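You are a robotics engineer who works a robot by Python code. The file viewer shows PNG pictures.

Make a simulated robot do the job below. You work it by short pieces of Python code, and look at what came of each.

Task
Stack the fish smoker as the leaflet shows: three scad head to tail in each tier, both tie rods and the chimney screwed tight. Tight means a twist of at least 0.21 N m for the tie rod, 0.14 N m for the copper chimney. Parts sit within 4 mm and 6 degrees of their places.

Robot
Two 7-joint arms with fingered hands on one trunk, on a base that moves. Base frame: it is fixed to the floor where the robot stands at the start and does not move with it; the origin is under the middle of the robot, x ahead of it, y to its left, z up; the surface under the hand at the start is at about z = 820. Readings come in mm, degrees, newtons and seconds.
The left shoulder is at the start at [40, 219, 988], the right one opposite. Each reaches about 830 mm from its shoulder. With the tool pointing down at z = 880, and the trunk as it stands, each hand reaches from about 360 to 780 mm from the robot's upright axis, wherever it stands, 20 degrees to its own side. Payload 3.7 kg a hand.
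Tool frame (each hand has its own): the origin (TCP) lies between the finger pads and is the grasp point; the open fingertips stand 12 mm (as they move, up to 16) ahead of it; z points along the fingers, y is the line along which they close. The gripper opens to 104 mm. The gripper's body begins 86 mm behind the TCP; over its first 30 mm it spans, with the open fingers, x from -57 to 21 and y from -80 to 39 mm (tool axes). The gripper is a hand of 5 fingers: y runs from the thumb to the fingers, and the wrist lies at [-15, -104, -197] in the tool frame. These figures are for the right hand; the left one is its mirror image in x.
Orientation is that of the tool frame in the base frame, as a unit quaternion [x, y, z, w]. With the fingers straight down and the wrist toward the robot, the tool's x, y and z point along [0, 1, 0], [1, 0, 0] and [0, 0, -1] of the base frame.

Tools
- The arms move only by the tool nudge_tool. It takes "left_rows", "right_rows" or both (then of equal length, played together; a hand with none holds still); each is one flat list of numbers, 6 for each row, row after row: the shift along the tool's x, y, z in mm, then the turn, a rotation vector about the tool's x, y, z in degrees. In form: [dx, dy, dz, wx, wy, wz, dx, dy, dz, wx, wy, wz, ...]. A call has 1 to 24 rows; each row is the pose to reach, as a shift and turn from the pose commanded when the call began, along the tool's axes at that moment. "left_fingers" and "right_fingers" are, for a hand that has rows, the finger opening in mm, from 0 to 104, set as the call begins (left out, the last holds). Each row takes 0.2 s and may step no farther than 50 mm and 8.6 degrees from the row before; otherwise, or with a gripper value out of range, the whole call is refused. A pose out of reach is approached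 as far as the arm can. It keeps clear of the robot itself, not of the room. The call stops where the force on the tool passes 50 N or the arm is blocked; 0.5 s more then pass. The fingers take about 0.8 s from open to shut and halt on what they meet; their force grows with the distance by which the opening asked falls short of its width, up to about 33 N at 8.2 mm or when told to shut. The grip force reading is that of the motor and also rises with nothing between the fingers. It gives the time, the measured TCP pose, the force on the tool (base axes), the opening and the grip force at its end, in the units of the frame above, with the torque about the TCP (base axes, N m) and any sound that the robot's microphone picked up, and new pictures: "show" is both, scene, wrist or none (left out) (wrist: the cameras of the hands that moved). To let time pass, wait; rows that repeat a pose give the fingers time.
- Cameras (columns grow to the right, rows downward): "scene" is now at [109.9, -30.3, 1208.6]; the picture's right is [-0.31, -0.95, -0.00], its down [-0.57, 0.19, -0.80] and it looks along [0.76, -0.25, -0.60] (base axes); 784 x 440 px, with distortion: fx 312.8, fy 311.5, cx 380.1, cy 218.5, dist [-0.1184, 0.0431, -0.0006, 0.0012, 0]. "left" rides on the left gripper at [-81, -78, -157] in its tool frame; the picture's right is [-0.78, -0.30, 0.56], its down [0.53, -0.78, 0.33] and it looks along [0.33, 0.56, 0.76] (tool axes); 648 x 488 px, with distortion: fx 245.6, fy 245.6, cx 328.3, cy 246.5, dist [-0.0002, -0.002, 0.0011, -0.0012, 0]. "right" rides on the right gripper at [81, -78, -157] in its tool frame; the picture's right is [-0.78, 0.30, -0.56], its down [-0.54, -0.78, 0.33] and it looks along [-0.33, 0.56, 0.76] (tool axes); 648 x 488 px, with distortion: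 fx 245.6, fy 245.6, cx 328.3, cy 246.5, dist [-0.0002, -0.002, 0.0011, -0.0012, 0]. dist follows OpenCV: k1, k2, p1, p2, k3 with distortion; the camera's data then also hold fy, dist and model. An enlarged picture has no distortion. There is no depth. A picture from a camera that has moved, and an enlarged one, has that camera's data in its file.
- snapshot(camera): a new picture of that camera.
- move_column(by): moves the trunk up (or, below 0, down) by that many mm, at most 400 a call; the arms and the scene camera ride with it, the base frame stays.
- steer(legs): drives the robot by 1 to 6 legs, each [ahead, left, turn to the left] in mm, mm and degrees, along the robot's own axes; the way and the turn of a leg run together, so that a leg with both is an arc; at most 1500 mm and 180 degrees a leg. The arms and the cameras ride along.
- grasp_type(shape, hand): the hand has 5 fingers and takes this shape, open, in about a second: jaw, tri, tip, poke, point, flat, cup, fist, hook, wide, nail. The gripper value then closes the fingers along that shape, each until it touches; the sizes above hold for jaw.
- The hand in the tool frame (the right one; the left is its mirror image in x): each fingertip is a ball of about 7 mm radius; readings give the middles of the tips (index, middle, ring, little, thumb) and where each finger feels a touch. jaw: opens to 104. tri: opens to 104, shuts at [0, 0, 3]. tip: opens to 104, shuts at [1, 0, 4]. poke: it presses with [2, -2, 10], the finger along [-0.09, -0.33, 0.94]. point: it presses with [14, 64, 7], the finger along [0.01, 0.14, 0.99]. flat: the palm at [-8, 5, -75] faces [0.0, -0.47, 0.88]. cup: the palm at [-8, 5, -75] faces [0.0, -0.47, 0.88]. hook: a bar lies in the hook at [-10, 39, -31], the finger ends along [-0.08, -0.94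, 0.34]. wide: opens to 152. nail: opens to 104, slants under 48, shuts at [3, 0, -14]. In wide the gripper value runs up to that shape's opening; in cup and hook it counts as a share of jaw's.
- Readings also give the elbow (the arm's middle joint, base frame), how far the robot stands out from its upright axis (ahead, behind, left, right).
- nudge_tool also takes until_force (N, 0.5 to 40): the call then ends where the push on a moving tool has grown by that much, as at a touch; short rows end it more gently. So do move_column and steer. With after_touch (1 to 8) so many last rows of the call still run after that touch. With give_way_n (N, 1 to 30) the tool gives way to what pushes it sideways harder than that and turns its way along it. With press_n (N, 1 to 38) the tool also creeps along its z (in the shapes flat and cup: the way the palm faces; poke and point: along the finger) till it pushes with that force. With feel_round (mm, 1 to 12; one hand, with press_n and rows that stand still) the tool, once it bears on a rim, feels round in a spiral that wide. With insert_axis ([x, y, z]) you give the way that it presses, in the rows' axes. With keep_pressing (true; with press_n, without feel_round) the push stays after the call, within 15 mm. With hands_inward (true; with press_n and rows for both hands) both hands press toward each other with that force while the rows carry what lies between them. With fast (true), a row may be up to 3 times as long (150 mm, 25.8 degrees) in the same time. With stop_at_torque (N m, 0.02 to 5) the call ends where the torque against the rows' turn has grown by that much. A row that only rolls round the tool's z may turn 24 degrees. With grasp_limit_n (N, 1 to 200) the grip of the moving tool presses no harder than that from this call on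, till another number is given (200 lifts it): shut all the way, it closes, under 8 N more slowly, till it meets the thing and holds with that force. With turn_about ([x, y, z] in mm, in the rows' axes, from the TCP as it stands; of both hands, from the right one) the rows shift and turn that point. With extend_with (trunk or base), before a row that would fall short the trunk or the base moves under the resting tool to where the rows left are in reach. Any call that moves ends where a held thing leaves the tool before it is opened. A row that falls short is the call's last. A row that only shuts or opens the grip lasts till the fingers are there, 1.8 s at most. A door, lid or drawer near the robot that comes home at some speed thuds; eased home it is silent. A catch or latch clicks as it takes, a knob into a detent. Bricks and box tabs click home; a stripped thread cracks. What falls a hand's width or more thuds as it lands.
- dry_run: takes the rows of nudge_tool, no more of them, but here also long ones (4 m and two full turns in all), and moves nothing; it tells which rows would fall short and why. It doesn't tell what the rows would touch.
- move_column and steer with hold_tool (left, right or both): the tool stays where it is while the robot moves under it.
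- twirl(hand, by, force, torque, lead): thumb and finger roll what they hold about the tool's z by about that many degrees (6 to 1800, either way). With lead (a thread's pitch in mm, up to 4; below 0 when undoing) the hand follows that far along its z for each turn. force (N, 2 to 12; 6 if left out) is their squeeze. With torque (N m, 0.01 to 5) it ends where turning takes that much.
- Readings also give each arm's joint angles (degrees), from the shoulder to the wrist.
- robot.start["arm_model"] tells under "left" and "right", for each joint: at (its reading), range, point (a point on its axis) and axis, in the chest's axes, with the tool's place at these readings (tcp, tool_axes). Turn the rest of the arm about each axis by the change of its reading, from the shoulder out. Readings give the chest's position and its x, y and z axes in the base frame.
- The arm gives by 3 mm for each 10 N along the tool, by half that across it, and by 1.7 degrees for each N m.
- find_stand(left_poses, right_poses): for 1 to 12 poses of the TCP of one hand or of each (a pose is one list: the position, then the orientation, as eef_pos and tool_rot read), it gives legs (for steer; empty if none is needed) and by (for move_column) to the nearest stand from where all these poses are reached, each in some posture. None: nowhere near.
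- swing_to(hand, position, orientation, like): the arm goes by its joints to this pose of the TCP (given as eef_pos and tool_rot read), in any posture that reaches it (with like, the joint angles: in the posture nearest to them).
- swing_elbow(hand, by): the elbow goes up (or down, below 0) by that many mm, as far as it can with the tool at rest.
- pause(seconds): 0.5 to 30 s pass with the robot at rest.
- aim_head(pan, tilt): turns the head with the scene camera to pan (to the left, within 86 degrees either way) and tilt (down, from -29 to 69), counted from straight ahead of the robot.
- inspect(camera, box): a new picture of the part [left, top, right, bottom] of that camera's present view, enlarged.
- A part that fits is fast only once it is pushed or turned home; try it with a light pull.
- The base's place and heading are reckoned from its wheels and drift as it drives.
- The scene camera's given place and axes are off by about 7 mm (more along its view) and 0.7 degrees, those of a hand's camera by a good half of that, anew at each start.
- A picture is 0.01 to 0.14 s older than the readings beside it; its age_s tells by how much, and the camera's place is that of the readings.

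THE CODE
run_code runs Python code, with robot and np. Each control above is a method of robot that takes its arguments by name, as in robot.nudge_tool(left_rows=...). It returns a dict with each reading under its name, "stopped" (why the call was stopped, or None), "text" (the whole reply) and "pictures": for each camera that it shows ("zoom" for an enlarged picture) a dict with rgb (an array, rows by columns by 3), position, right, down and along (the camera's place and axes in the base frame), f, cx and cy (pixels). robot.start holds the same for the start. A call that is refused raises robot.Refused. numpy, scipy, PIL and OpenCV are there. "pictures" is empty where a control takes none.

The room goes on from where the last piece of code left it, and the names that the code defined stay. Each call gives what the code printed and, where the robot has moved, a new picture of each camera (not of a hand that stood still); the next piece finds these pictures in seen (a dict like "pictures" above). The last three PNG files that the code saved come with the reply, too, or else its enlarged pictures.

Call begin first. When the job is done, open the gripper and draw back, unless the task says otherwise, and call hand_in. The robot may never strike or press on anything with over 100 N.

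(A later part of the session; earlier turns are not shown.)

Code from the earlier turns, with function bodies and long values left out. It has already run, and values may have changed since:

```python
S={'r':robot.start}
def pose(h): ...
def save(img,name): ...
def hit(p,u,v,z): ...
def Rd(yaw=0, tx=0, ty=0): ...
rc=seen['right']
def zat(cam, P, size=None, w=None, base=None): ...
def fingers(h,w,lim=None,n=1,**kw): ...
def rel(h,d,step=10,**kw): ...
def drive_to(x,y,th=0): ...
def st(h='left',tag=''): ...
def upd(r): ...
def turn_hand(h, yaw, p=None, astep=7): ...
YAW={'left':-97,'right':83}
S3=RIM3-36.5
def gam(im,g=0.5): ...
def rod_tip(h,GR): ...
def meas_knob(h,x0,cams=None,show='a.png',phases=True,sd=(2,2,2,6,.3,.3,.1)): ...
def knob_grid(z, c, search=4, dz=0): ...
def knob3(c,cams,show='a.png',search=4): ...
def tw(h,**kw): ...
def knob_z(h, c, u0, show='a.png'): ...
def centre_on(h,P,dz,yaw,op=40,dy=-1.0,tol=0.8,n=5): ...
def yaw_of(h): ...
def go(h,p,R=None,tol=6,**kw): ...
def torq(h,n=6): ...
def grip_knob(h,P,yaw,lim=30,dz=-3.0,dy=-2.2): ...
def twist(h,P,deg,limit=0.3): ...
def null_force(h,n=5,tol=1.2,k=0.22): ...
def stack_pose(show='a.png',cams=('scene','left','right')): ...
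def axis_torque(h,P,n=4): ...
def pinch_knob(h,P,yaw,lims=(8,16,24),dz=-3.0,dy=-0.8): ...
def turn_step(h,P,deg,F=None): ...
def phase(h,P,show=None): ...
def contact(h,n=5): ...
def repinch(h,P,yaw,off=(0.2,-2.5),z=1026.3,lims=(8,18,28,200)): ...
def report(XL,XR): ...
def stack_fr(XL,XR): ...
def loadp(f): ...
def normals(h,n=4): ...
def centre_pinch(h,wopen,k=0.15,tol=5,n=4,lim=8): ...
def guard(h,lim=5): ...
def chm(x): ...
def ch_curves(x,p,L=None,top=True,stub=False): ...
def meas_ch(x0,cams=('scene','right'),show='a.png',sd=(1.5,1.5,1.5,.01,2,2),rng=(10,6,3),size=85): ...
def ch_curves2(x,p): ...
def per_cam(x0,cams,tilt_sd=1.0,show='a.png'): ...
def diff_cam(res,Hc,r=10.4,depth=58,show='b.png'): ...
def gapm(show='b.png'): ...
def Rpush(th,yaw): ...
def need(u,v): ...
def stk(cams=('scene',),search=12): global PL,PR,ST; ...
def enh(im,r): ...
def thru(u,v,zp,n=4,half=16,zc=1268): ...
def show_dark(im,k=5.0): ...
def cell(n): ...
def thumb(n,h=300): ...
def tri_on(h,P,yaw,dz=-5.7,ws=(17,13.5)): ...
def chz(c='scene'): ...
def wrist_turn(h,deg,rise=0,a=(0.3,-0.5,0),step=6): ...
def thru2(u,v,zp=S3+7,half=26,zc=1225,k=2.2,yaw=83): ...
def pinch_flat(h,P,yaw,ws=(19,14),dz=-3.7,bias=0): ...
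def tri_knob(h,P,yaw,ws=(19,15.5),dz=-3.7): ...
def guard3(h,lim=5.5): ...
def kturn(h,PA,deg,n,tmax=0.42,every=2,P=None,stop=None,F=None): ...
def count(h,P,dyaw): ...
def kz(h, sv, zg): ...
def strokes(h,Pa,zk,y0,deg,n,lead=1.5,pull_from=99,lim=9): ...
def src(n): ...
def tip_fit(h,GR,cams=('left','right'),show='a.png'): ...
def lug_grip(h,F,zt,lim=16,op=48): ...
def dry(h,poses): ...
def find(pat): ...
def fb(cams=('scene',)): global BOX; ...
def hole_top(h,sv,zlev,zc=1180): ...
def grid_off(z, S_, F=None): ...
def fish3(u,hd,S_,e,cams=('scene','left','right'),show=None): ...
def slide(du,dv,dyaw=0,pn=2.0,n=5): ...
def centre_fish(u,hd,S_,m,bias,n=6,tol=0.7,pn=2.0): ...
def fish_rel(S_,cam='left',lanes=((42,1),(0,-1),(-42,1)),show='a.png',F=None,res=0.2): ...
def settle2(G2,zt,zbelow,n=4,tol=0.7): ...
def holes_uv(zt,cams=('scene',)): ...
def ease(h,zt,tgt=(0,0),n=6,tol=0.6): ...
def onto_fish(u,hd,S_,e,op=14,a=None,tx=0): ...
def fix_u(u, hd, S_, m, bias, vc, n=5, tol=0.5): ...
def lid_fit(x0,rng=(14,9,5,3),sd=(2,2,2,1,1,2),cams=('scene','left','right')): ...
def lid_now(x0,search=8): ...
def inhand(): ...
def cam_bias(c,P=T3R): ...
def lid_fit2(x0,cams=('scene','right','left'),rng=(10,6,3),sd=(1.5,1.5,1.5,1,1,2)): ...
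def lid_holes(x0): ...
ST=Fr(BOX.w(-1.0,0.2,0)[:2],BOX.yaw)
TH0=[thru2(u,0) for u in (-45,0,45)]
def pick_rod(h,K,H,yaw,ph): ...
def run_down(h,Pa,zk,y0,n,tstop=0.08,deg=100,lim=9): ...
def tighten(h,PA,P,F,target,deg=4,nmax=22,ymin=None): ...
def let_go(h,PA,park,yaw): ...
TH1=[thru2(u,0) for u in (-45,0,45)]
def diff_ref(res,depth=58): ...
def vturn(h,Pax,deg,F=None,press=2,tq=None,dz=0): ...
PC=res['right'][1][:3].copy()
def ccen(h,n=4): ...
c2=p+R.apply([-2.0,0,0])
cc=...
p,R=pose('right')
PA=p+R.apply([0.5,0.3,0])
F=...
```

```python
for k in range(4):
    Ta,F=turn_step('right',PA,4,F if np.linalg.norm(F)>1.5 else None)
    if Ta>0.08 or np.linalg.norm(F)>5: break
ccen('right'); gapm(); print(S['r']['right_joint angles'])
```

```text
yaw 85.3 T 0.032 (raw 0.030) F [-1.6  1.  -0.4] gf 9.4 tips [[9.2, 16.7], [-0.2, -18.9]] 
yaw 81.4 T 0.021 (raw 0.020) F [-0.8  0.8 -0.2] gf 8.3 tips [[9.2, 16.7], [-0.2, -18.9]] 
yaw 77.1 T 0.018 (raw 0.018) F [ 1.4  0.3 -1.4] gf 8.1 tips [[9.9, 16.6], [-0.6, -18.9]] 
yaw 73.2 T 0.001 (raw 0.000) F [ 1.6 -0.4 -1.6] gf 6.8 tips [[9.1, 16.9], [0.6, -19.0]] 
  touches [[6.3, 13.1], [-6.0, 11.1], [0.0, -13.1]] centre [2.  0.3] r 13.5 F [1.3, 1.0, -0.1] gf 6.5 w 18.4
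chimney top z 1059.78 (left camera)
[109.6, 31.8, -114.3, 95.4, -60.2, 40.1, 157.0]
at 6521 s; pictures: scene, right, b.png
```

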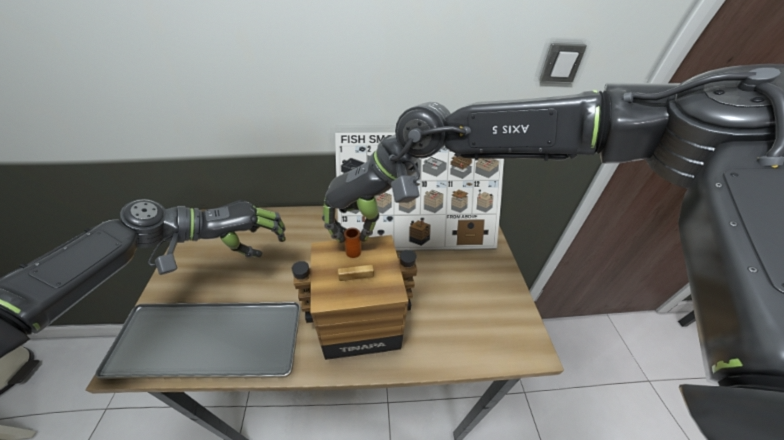

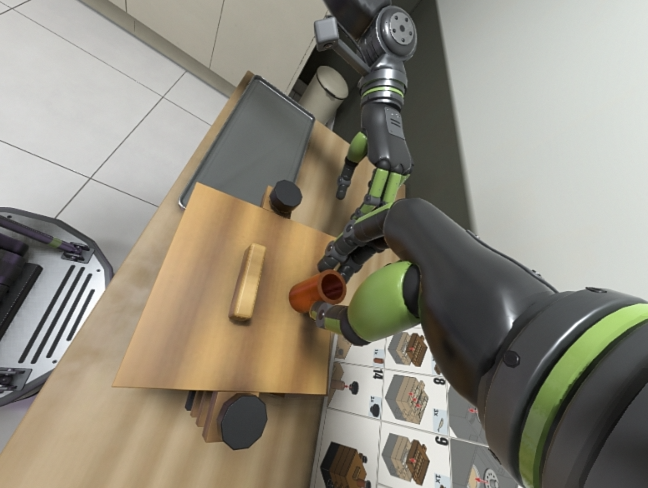

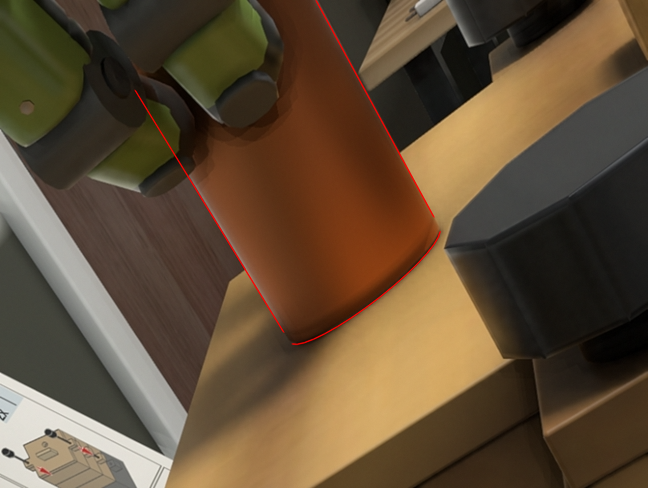

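```python
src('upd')
upd(robot.nudge_tool(right_rows=[0.]*6*2,right_fingers=28,grasp_limit_n=200)); fingers('right',44,lim=200)
YAW['right']=73; turn_hand('right',140,p=np.array([PC[0],PC[1],1055]),astep=5); upd(robot.pause(seconds=0.5))
zl=zat('left',np.r_[PC[:2],1011],20); save(gam(zl['rgb'],.7),'a.png'); gapm()
```

```text
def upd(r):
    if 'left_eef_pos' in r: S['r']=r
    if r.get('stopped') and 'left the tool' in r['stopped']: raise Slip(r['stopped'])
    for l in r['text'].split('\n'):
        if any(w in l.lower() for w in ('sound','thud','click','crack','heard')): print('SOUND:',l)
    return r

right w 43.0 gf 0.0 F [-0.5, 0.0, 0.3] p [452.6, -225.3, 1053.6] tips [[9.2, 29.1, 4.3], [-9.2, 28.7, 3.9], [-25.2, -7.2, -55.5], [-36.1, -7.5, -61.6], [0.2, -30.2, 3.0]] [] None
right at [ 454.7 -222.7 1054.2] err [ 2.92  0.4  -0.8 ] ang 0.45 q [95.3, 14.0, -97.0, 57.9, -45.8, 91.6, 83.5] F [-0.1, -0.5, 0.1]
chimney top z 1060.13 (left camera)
at 6527 s; pictures: scene, right, a.png, b.png
```

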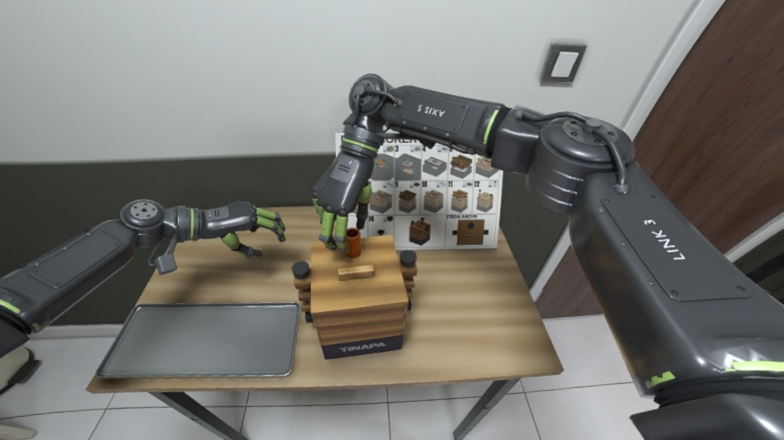

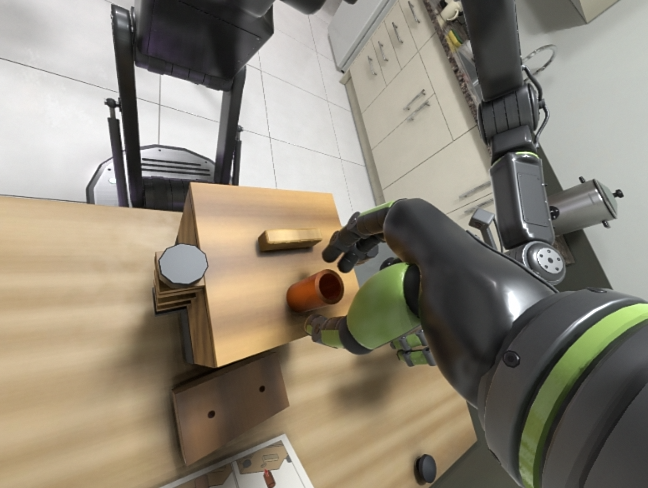

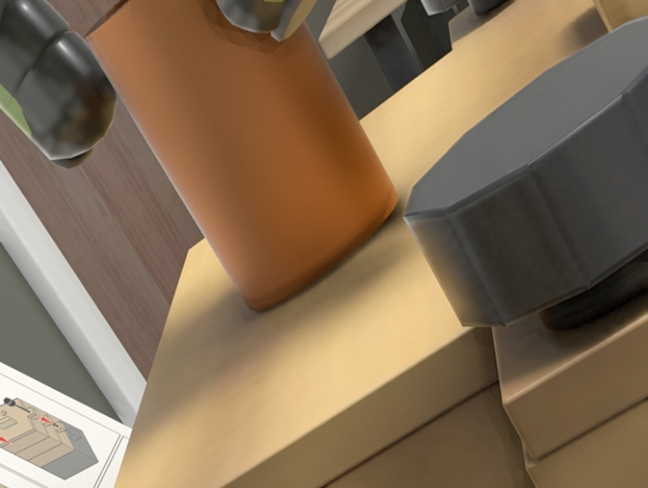

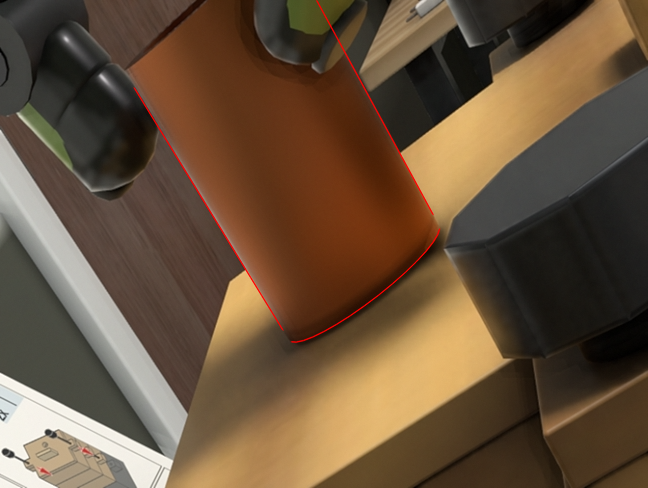

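```python
def creep(h,c2,n=8,tx=0.6,ty=1.0,tz=1.5):
    for k in range(n):
        p,R=pose(h); e=R.inv().apply(np.array(c2)-p)
        if abs(e[0])<tx and abs(e[1])<ty and abs(e[2])<tz: break
        upd(robot.nudge_tool(**{h+'_rows':[float(v) for v in (*(np.clip(e*0.55,-1.5,1.5)),0,0,0)]*3}))
    p,R=pose(h); print('creep',k,np.round(R.inv().apply(np.array(c2)-p),1))
p,R=pose('right'); c2=np.array([452.3,-225.2,1053.3])-R.apply([0.6,0.4,0]); creep('right',c2)
upd(robot.nudge_tool(right_rows=[0.]*6*4,right_fingers=0,grasp_limit_n=6)); cc=ccen('right'); ok,F=guard3('right')
if cc is not None and -0.6<cc[0]<1.8:
    upd(robot.nudge_tool(right_rows=[0.]*6*3,right_fingers=15,grasp_limit_n=200)); cc=ccen('right'); ok,F=guard3('right')
    p,R=pose('right'); PA=p+R.apply([0.5,0.3,0])
    for k in range(10):
        Ta,F=turn_step('right',PA,4,F if np.linalg.norm(F)>1.5 else None)
        if Ta>0.08 or np.linalg.norm(F)>5: break
    ccen('right')
```

```text
creep 7 [-0.5 -0.2  0.9]
  touches [[6.0, 12.1], [-6.1, 11.9], [0.8, -14.2]] centre [ 0.2 -0.4] r 13.8 F [1.2, -0.9, -0.1] gf 5.8 w 22.7
  F tool [-0.5 -1.5 -0.6] Tz 0.01 [ 452.9 -224.3 1053.7] w 22.7 gf 6.5 [[9.3, 16.5], [-8.9, 17.2], [0.5, -20.2]] [True, True, True]
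  touches [[6.0, 12.3], [-7.4, 11.3], [-0.2, -12.7]] centre [0.1 0.5] r 13.2 F [1.4, -1.0, 0.3] gf 16.7 w 19.1
  F tool [-0.9 -2.6 -0.1] Tz 0.04 [ 453.  -224.2 1053.8] w 19.0 gf 16.4 [[9.6, 15.2], [-9.5, 15.8], [0.7, -18.9]] [True, True, True]
yaw 136.1 T 0.027 (raw 0.028) F [ 2.3 -1.2  0. ] gf 16.8 tips [[9.6, 15.2], [0.7, -18.9]] 
yaw 131.9 T 0.029 (raw 0.030) F [ 0.2 -0.9  0.1] gf 16.3 tips [[9.6, 15.2], [-0.4, -17.9]] 
yaw 128.1 T 0.057 (raw 0.058) F [-0.2 -0.5 -0.1] gf 16.3 tips [[10.0, 15.1], [-0.4, -17.9]] 
yaw 124.3 T 0.076 (raw 0.075) F [-0.6  2.2 -0.6] gf 16.4 tips [[9.2, 16.2], [-0.4, -17.9]] 
yaw 120.1 T 0.131 (raw 0.128) F [ 1.1  2.  -0.6] gf 16.0 tips [[9.2, 16.2], [-0.6, -17.7]] 
  touches [[5.9, 12.9], [-7.2, 13.2], [0.2, -12.8]] centre [-0.9  0.9] r 13.8 F [1.7, 2.0, -1.0] gf 17.5 w 19.2
at 6554 s; pictures: scene, right
```

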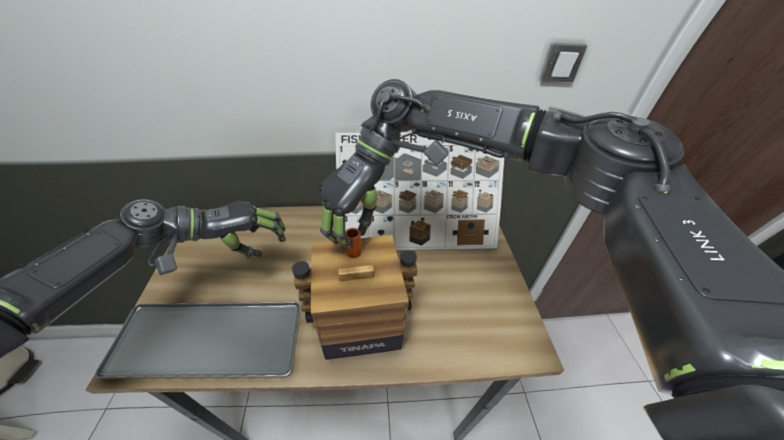

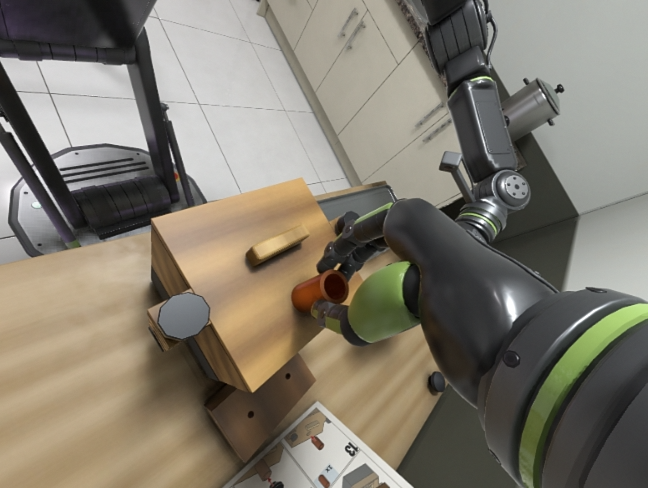

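```python
Ta,F,T=axis_torque('right',PA,6); print('held %.3f'%Ta,F)
for k in range(5):
    Ta,F=turn_step('right',PA,2.5,F if np.linalg.norm(F)>1.5 else None)
    if Ta>0.185 or np.linalg.norm(F)>5: break
Ta,F,T=axis_torque('right',PA,10); print('held %.3f'%Ta,F); ccen('right')
```

```text
held 0.131 [ 1.38  2.9  -0.42]
yaw 117.8 T 0.154 (raw 0.158) F [-1.3 -0.4 -0.1] gf 19.1 tips [[9.1, 15.0], [-0.4, -17.5]] 
yaw 115.0 T 0.163 (raw 0.168) F [-1.5 -2.2 -0.1] gf 15.2 tips [[8.3, 14.3], [-0.4, -18.0]] 
yaw 112.7 T 0.162 (raw 0.163) F [ 0.5 -0.7  0.2] gf 18.6 tips [[9.0, 15.1], [-0.8, -18.8]] 
yaw 110.5 T 0.179 (raw 0.180) F [-0.6 -0.4 -0.2] gf 17.4 tips [[9.0, 15.1], [-0.8, -18.8]] 
yaw 107.5 T 0.213 (raw 0.212) F [0.4 0.4 0.6] gf 16.6 tips [[8.0, 16.4], [-0.6, -19.0]] 
held 0.205 [0.97 0.52 1.03]
  touches [[6.1, 11.9], [-7.2, 11.9], [0.1, -13.8]] centre [-0.6 -0.1] r 13.7 F [1.6, 0.2, -0.4] gf 16.2 w 18.8
at 6572 s; pictures: scene, right
```

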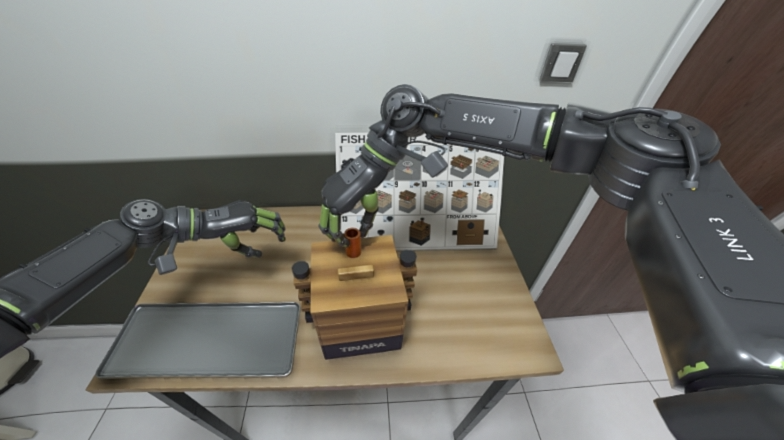

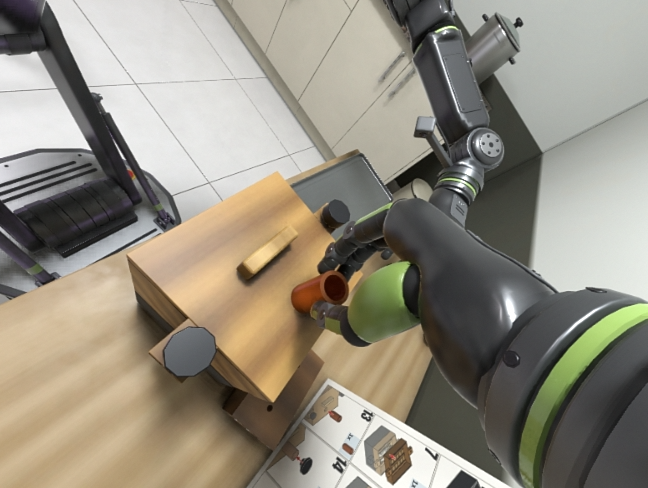

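```python
for k in range(4):
    Ta,F=turn_step('right',PA,-2,None)
    if Ta<0.08: break
upd(robot.nudge_tool(right_rows=[0.]*6*2,right_fingers=28,grasp_limit_n=200)); upd(robot.nudge_tool(right_rows=[0.]*6,right_fingers=46)); st('right')
Ta,F,T=axis_torque('right',PA,8); print('zero %.3f'%Ta,F)
gapm()
rel('right',[0,0,35],step=5,until_force=3); YAW['right']=yaw_of('right'); turn_hand('right',90,p=np.array([430,-330,1120]))
upd(robot.pause(seconds=0.5)); print(ST); stk(); print(ST)
```

```text
yaw 109.7 T 0.186 (raw 0.185) F [0.4 0.3 0.6] gf 16.4 tips [[8.1, 15.8], [0.1, -18.1]] 
yaw 111.6 T 0.072 (raw 0.070) F [2.1 0.6 0.6] gf 13.1 tips [[9.2, 15.3], [0.2, -19.0]] 
 t=6584.4 p [453.4, -225.2, 1053.7] w 41.4 gf 0.0 F [0.14, -0.06, -0.01] tips [[8.6, 30.6, 4.0], [-9.4, 29.4, 3.2], [0.0, -30.4, 2.6]] touch None 
zero 0.000 [0.04 0.29 0.03]
chimney top z 1059.97 (left camera)
right at [ 427.7 -331.3 1118.3] err [-2.3 -1.3 -1.7] ang 0.00 q [109.3, 47.2, -102.4, 93.9, -49.5, 65.4, 129.7] F [0.5, -0.4, 0.5]
Fr(413.94,-223.44,yaw -1.22)
centre [   3.85   -3.99 1030.2 ] shift [ 5.1  -3.54] rot 4.21 dist 183.4
Fr(414.19,-223.49,yaw -1.26)
at 6592 s; pictures: scene, right, b.png
```

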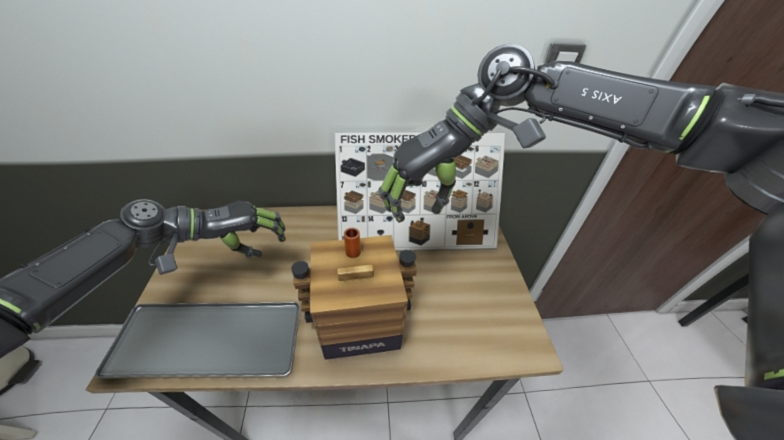

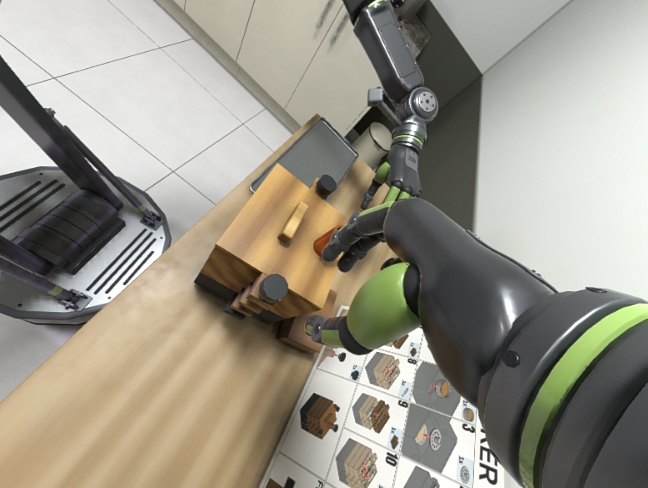

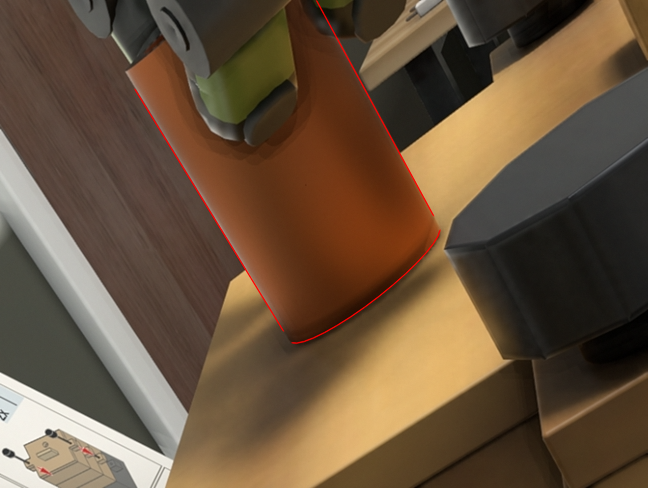

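```python
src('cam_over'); print(S3)
try: print(find('thru\('))
except Exception as e: print(e)
z=zat('scene',np.array([640,-320,900.]),120); save(z['rgb'],'a.png')
print(type(TH0), getattr(TH0,'shape',None) or len(TH0))
```

```text
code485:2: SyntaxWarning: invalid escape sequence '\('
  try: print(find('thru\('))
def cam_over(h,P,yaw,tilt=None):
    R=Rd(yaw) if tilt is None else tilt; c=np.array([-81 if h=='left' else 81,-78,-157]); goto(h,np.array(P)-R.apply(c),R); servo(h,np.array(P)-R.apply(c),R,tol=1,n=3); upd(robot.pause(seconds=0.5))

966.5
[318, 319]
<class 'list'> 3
at 6592 s; pictures: a.png
```

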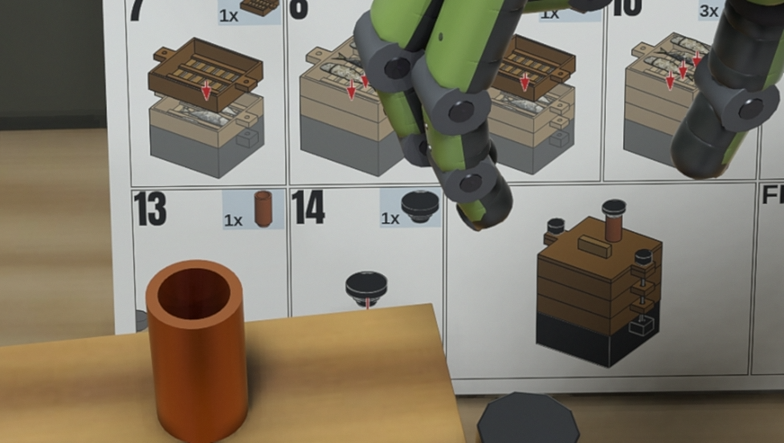

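```python
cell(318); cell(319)
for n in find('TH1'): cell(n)
```

```text
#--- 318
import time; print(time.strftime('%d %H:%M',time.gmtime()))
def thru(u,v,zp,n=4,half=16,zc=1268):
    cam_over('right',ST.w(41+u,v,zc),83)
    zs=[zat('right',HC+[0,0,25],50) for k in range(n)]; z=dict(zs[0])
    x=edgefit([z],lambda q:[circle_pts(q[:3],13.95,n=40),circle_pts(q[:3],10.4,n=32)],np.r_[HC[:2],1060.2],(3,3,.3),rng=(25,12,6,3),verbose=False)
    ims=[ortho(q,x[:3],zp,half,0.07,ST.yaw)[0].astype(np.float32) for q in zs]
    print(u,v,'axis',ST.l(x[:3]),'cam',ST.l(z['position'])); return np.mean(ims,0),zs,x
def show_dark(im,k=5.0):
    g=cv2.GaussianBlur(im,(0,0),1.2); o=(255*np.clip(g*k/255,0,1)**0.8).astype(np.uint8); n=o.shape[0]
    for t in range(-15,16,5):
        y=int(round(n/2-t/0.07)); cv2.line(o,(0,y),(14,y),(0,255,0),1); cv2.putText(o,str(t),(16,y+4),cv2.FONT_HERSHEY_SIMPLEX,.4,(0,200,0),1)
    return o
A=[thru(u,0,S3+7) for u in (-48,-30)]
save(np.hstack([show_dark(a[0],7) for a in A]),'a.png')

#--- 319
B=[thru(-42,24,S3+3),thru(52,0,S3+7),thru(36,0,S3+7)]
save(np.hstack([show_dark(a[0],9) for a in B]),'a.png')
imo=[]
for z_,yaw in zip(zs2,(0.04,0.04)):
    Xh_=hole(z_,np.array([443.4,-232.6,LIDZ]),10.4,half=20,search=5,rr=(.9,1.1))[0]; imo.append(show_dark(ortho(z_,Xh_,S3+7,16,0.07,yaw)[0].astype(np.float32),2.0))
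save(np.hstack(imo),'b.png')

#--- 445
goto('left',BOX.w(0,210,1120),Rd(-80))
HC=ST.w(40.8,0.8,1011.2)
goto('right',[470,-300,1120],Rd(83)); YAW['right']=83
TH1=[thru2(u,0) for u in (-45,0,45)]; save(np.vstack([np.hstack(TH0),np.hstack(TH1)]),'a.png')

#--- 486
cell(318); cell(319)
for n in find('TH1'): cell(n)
at 6592 s; pictures: none, as the robot has not moved
```

```python
go('left',[500,-30,1000.],Rd(-68,tx=-20),until_force=5); go('left',[440,20,1100],Rd(-75)); YAW['left']=-75
HC=ST.w(39.2,0.5,1010.3)
go('right',[470,-300,1125],Rd(83)); YAW['right']=83
A2=[thru(u,0,S3+7) for u in (-50,-32,34,50)]
save(np.hstack([show_dark(a[0],8) for a in A2]),'a.png')
save(np.hstack(TH1),'b.png')
```

```text
right servo n=2 err [-0.7  -0.66  0.  ] ang 0.25
-50 0 axis [  38.46    1.56 1060.32] cam [ -14.03   -3.35 1273.15]
right servo n=2 err [ 1.21  0.44 -0.6 ] ang 0.26
-32 0 axis [  37.93    1.6  1060.18] cam [   3.86   -3.79 1270.61]
right servo n=2 err [ 0.42 -1.4  -0.9 ] ang 0.38
34 0 axis [  38.56    1.17 1060.34] cam [  69.97   -3.4  1271.84]
right at [ 592.  -156.2 1109.6] err [-3.07  1.75 -1.4 ] ang 0.63 q [97.7, -10.4, -99.6, 7.0, -44.0, 80.3, 113.7] F [0.1, 0.1, 0.4]
right servo n=2 err [-1.97 -0.45  0.1 ] ang 0.28
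50 0 axis [  39.13    2.19 1060.32] cam [  83.44   -1.8  1272.23]
at 6614 s; pictures: scene, right, left, a.png, b.png
```

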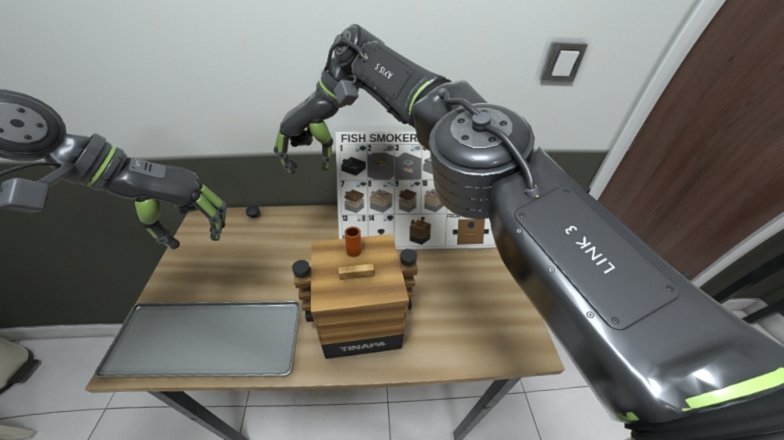

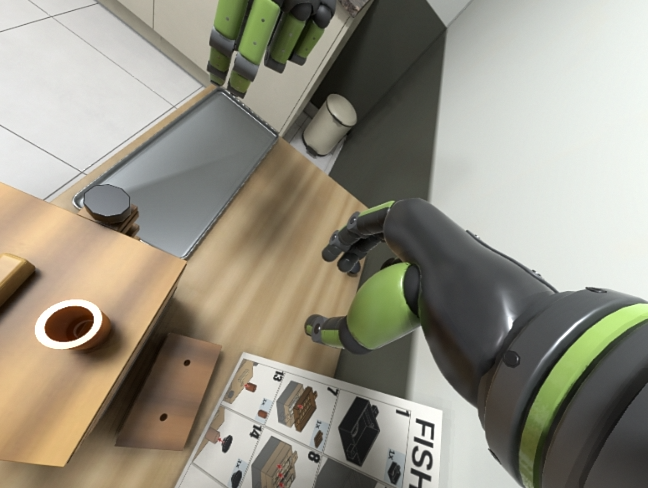

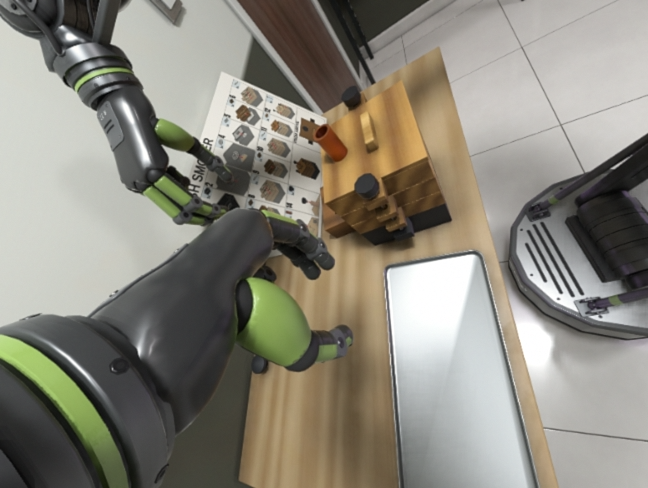

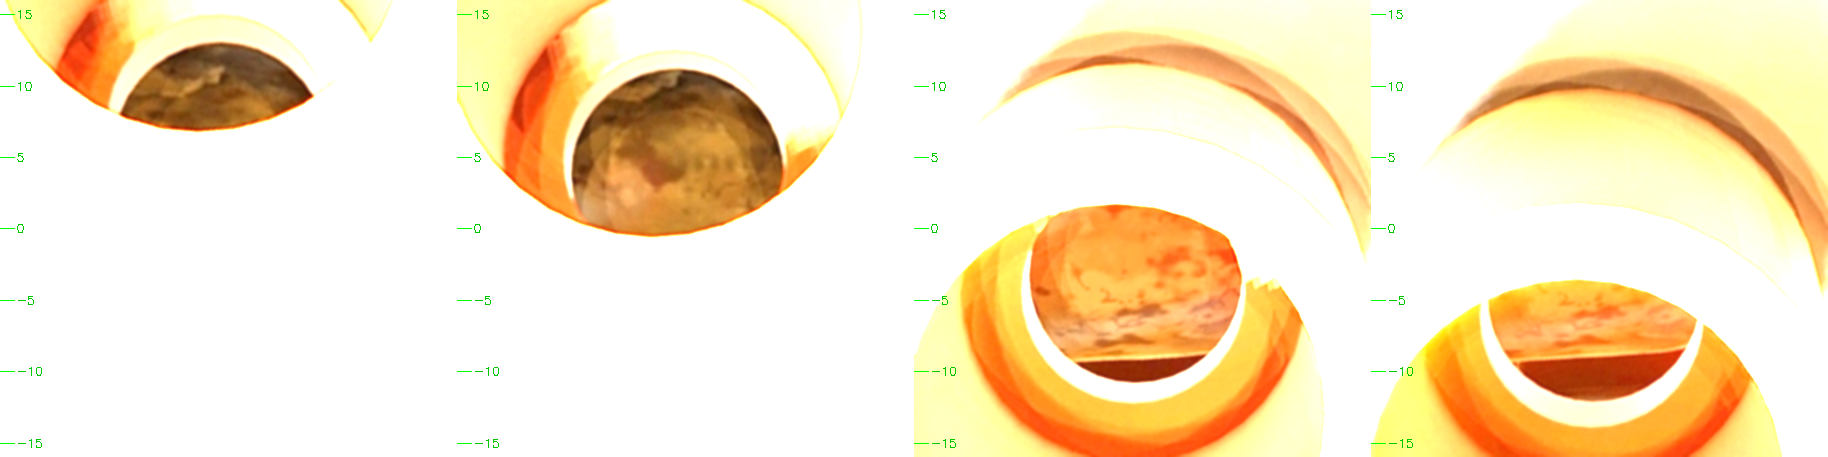

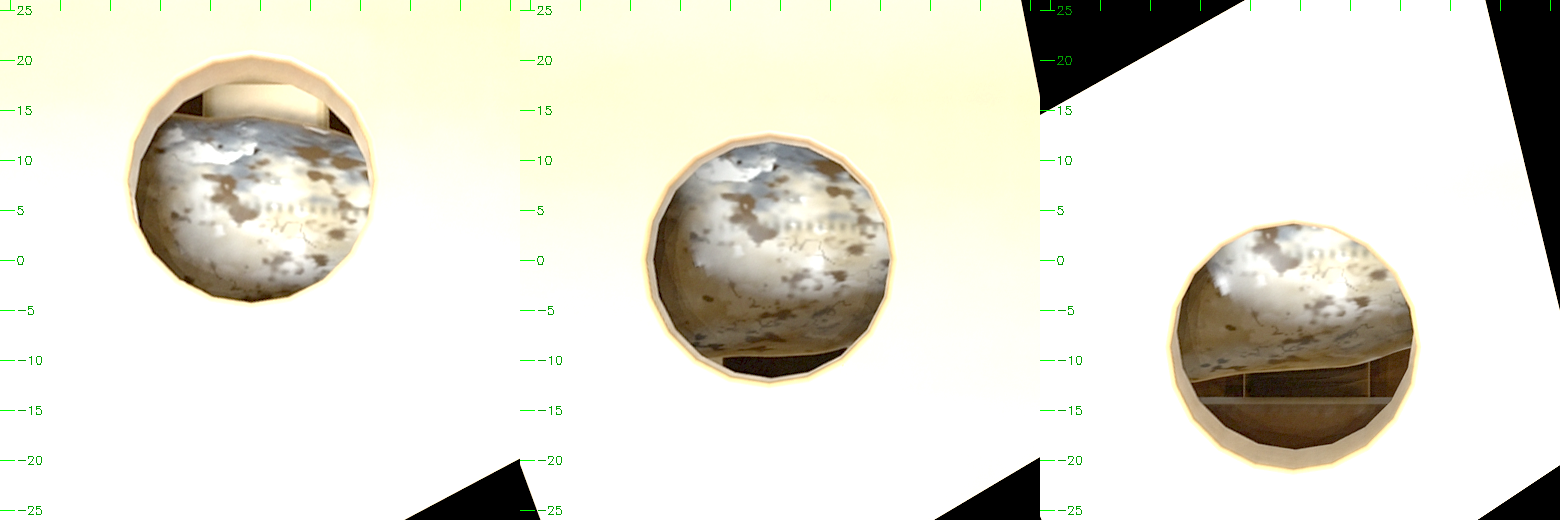

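```python
go('right',[450,-330,1135],Rd(90)); go('right',[270,-470,1120],Rd(90)); YAW['right']=90
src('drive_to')
for n in find(r'drive_to\(1'): print(n,end=' ')
print()
CAP=np.array([797.4,42.4,850.])
for yw in (0,-20,-40):
    q=Rd(yw).as_quat(); r=robot.find_stand(left_poses=[[*map(float,CAP+[0,0,-5]),*map(float,q)],[*map(float,CAP+[0,0,60]),*map(float,q)]]); print(yw,r['text'][:300])
print(S['r']['text'])
```

```text
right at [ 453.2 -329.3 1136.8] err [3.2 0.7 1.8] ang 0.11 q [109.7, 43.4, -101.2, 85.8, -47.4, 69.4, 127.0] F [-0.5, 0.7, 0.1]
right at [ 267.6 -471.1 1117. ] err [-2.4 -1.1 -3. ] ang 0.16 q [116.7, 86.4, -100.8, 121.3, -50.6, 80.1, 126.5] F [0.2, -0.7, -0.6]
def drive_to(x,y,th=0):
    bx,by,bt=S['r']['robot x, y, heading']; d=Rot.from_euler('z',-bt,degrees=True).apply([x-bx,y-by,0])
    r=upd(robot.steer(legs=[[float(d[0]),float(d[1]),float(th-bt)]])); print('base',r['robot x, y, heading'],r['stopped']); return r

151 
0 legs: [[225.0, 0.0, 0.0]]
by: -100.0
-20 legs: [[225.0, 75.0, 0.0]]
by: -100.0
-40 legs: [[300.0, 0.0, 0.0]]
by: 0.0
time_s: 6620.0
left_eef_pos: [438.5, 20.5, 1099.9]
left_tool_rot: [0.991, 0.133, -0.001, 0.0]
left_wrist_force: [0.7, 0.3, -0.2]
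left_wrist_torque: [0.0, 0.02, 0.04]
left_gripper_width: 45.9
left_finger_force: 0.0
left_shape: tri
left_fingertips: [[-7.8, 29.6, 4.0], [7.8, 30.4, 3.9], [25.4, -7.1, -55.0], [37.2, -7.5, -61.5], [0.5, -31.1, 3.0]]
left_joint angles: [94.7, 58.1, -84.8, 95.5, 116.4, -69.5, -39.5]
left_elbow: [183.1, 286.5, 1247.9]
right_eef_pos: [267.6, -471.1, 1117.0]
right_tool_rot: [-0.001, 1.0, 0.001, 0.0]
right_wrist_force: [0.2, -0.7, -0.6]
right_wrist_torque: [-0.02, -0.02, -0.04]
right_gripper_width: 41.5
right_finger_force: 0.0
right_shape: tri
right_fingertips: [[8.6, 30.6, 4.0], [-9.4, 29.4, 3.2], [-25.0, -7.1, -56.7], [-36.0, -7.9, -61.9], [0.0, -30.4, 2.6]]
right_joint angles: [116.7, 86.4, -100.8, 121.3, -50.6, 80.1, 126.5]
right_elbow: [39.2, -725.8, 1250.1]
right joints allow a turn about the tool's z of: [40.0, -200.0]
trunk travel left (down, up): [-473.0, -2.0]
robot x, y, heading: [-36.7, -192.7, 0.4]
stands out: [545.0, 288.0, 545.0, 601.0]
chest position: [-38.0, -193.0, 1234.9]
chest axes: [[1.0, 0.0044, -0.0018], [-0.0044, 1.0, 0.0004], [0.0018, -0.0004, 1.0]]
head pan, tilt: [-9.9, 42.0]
at 6620 s; pictures: scene, right
```

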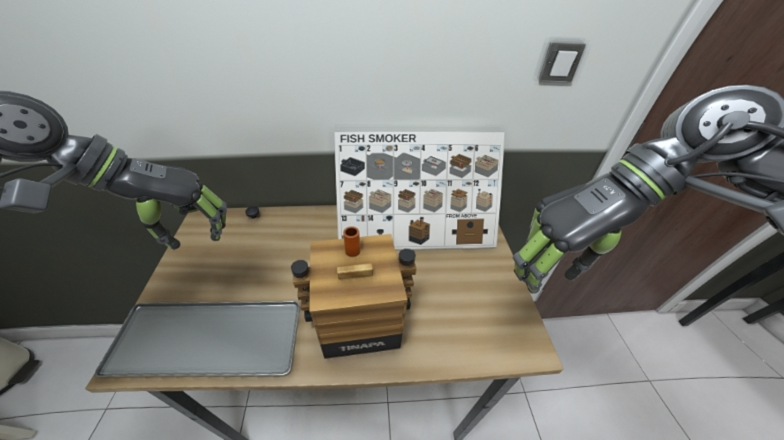

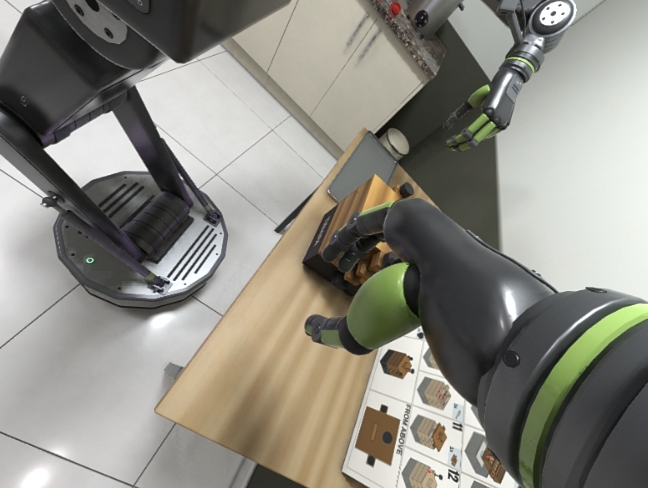

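```python
import linecache,re
r=drive_to(110,-130); print(r['left_eef_pos'],r['right_eef_pos'],r['chest position'])
upd(robot.aim_head(pan=12,tilt=38))
z=zat('scene',CAP-[0,0,12],60); save(gam(z['rgb'],.6),'a.png')
for yw in (0,-15):
    q=Rd(yw).as_quat(); r=robot.find_stand(left_poses=[[*map(float,CAP+[0,0,-5]),*map(float,q)],[*map(float,CAP+[0,0,60]),*map(float,q)]]); print(yw,r['text'][:300])
```

```text
base [97.9, -138.3, -0.5] None
[577.6, 75.0, 1099.9] [403.1, -413.9, 1116.8] [99.3, -133.7, 1233.1]
0 legs: [[75.0, 0.0, 0.0]]
by: -100.0
-15 legs: [[150.0, 0.0, 0.0]]
by: 0.0
at 6623 s; pictures: scene, right, left, a.png
```

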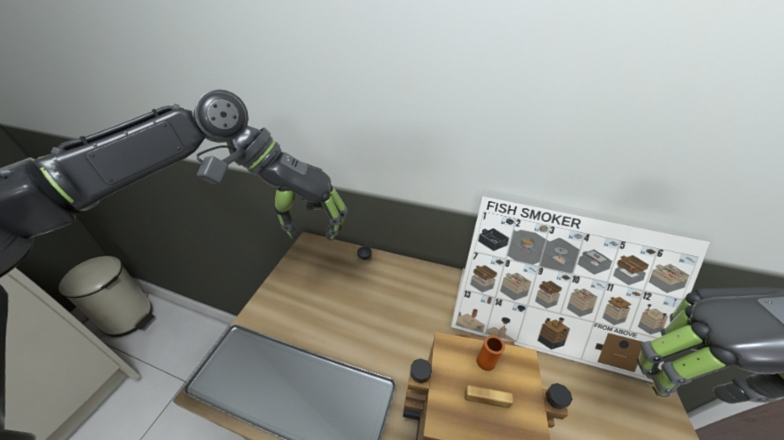

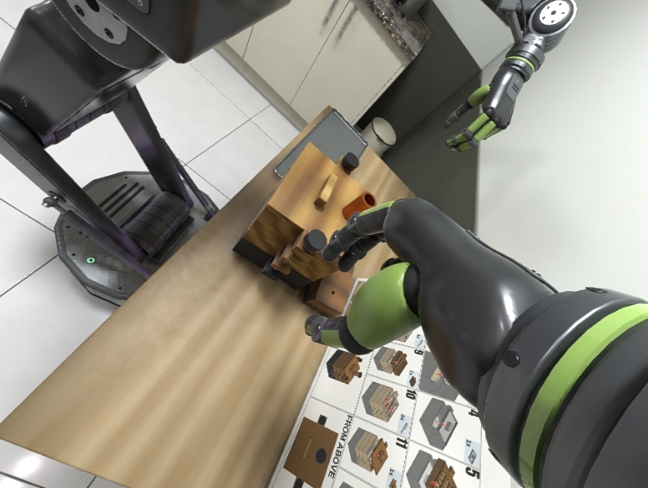

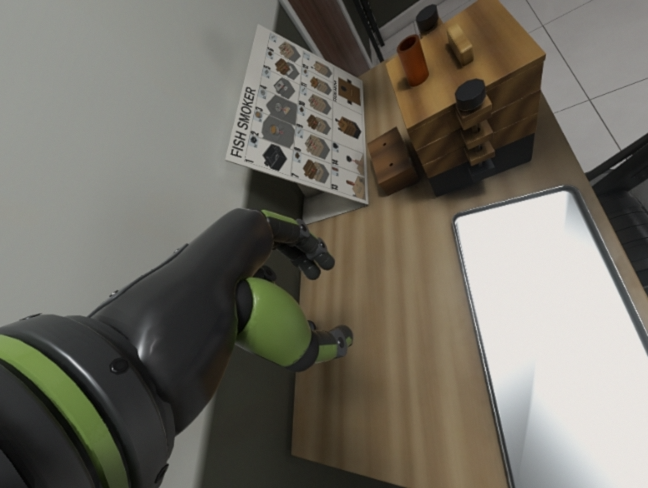

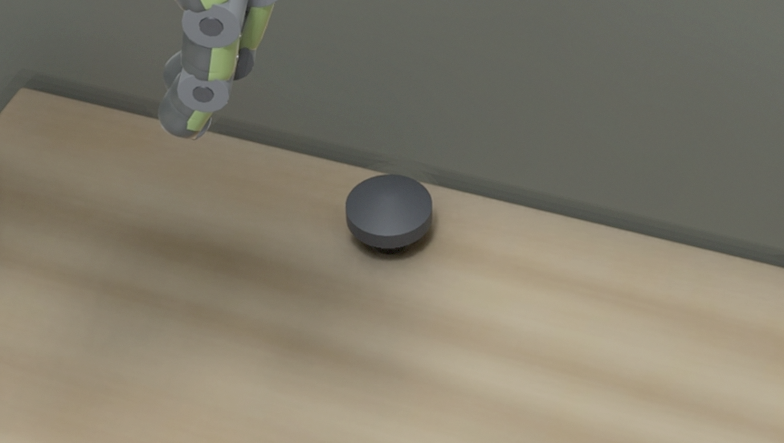

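```python
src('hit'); sc=seen['scene']
for uv in [(301,233),(450,277),(174,400),(364,252)]:
    print(uv,hit(sc,uv,822) if True else '')
print(hit(sc,(364,251),848))
rc=seen['right']
for uv in [(0,435),(130,300),(228,205),(330,105)]: print(uv,hit(rc,uv,822))
z=robot.inspect(camera='right',box=[0,0,360,330])['pictures']['zoom']; save(gam(z['rgb'],.6),'a.png')
```

```text
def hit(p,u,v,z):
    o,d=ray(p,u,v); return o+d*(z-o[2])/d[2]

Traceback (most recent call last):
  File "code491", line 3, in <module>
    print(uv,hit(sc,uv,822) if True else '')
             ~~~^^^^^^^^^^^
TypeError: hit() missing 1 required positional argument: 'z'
at 6623 s; pictures: none, as the robot has not moved
```

```python
sc=seen['scene']
for uv in [(301,233),(450,277),(174,400),(364,252)]: print(uv,hit(sc,*uv,822))
print(hit(sc,364,251,848))
rc=seen['right']
for uv in [(0,435),(130,300),(228,205),(330,105)]: print(uv,hit(rc,*uv,822))
z=robot.inspect(camera='right',box=[0,0,360,330])['pictures']['zoom']; save(gam(z['rgb'],.6),'a.png'); print(rc['position'])
```

```text
(301, 233) [878.25 273.   822.  ]
(450, 277) [ 788.   -186.41  822.  ]
(174, 400) [350.83 326.92 822.  ]
(364, 252) [836.05  60.33 822.  ]
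[814.12  54.05 848.  ]
(0, 435) [ 243.12 -602.95  822.  ]
(130, 300) [ 258.77 -438.06  822.  ]
(228, 205) [ 287.21 -216.07  822.  ]
(330, 105) [352.49 315.8  822.  ]
[ 320.2 -492.1 1273.5]
at 6623 s; pictures: a.png
```

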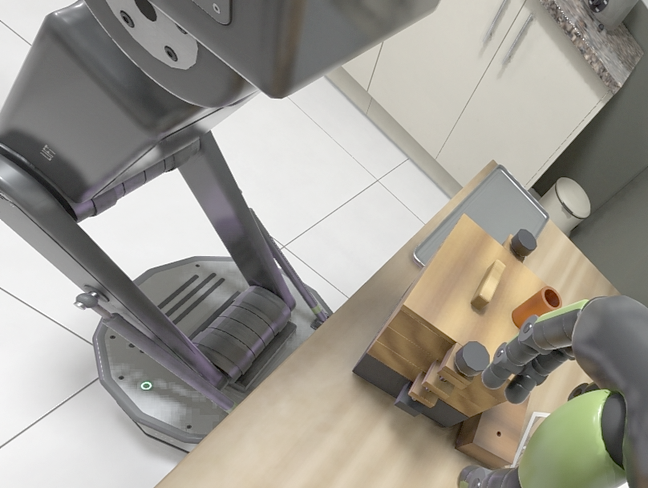

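```python
zA=z
p,R=pose('right'); go('right',p+[20,-90,-90],R); upd(robot.pause(seconds=0.5))
zB=robot.inspect(camera='right',box=[0,0,360,330])['pictures']['zoom']; save(gam(zB['rgb'],.6),'a.png'); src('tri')
```

```text
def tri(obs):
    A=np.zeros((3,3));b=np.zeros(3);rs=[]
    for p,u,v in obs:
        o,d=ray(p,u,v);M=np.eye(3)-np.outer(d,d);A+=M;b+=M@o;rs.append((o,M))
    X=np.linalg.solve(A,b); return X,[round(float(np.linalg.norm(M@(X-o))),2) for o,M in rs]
at 6626 s; pictures: scene, right, a.png
```

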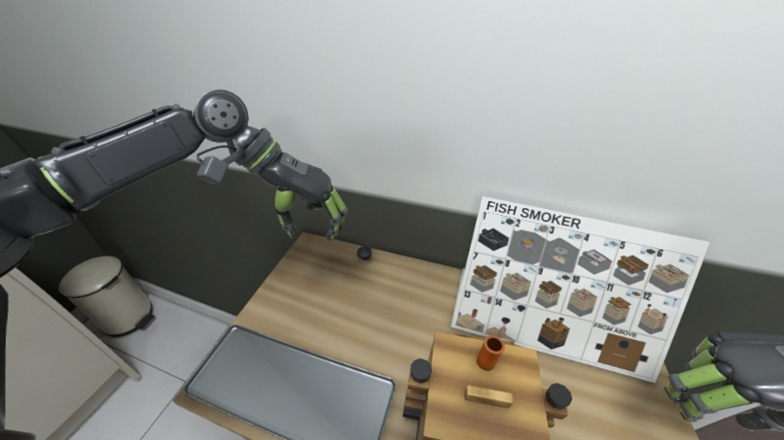

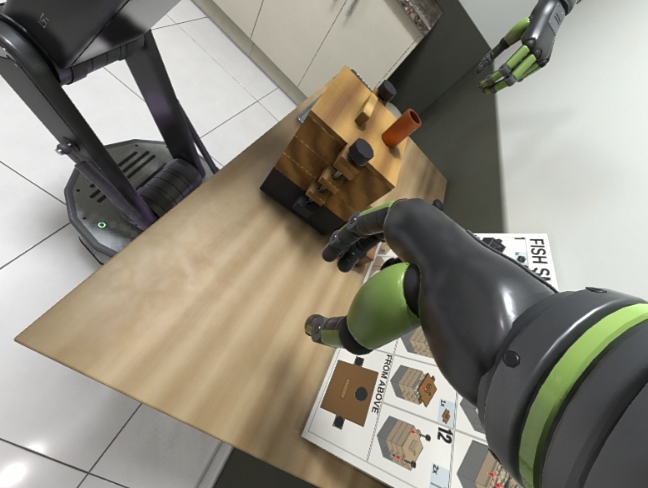

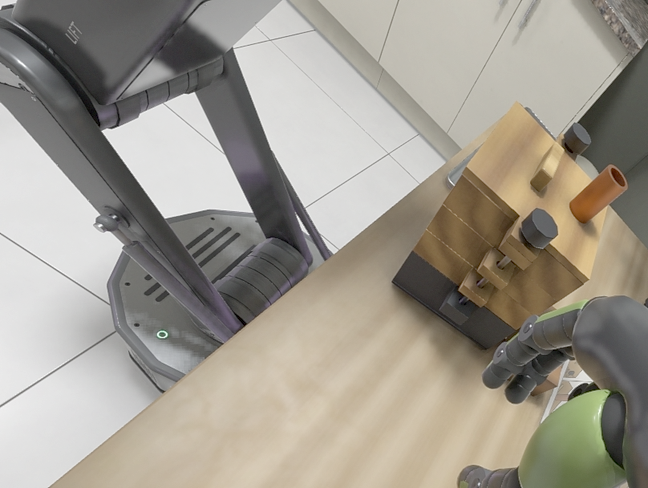

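```python
p,R=pose('right'); go('right',[380,-500,1090],Rd(115,tx=-15)); upd(robot.pause(seconds=0.5))
zB=robot.inspect(camera='right',box=[60,0,420,330])['pictures']['zoom']; save(gam(zB['rgb'],.6),'a.png'); print(zB['position'])
```

```text
[ 354.1 -637.2 1222.8]
at 6629 s; pictures: scene, right, a.png
```

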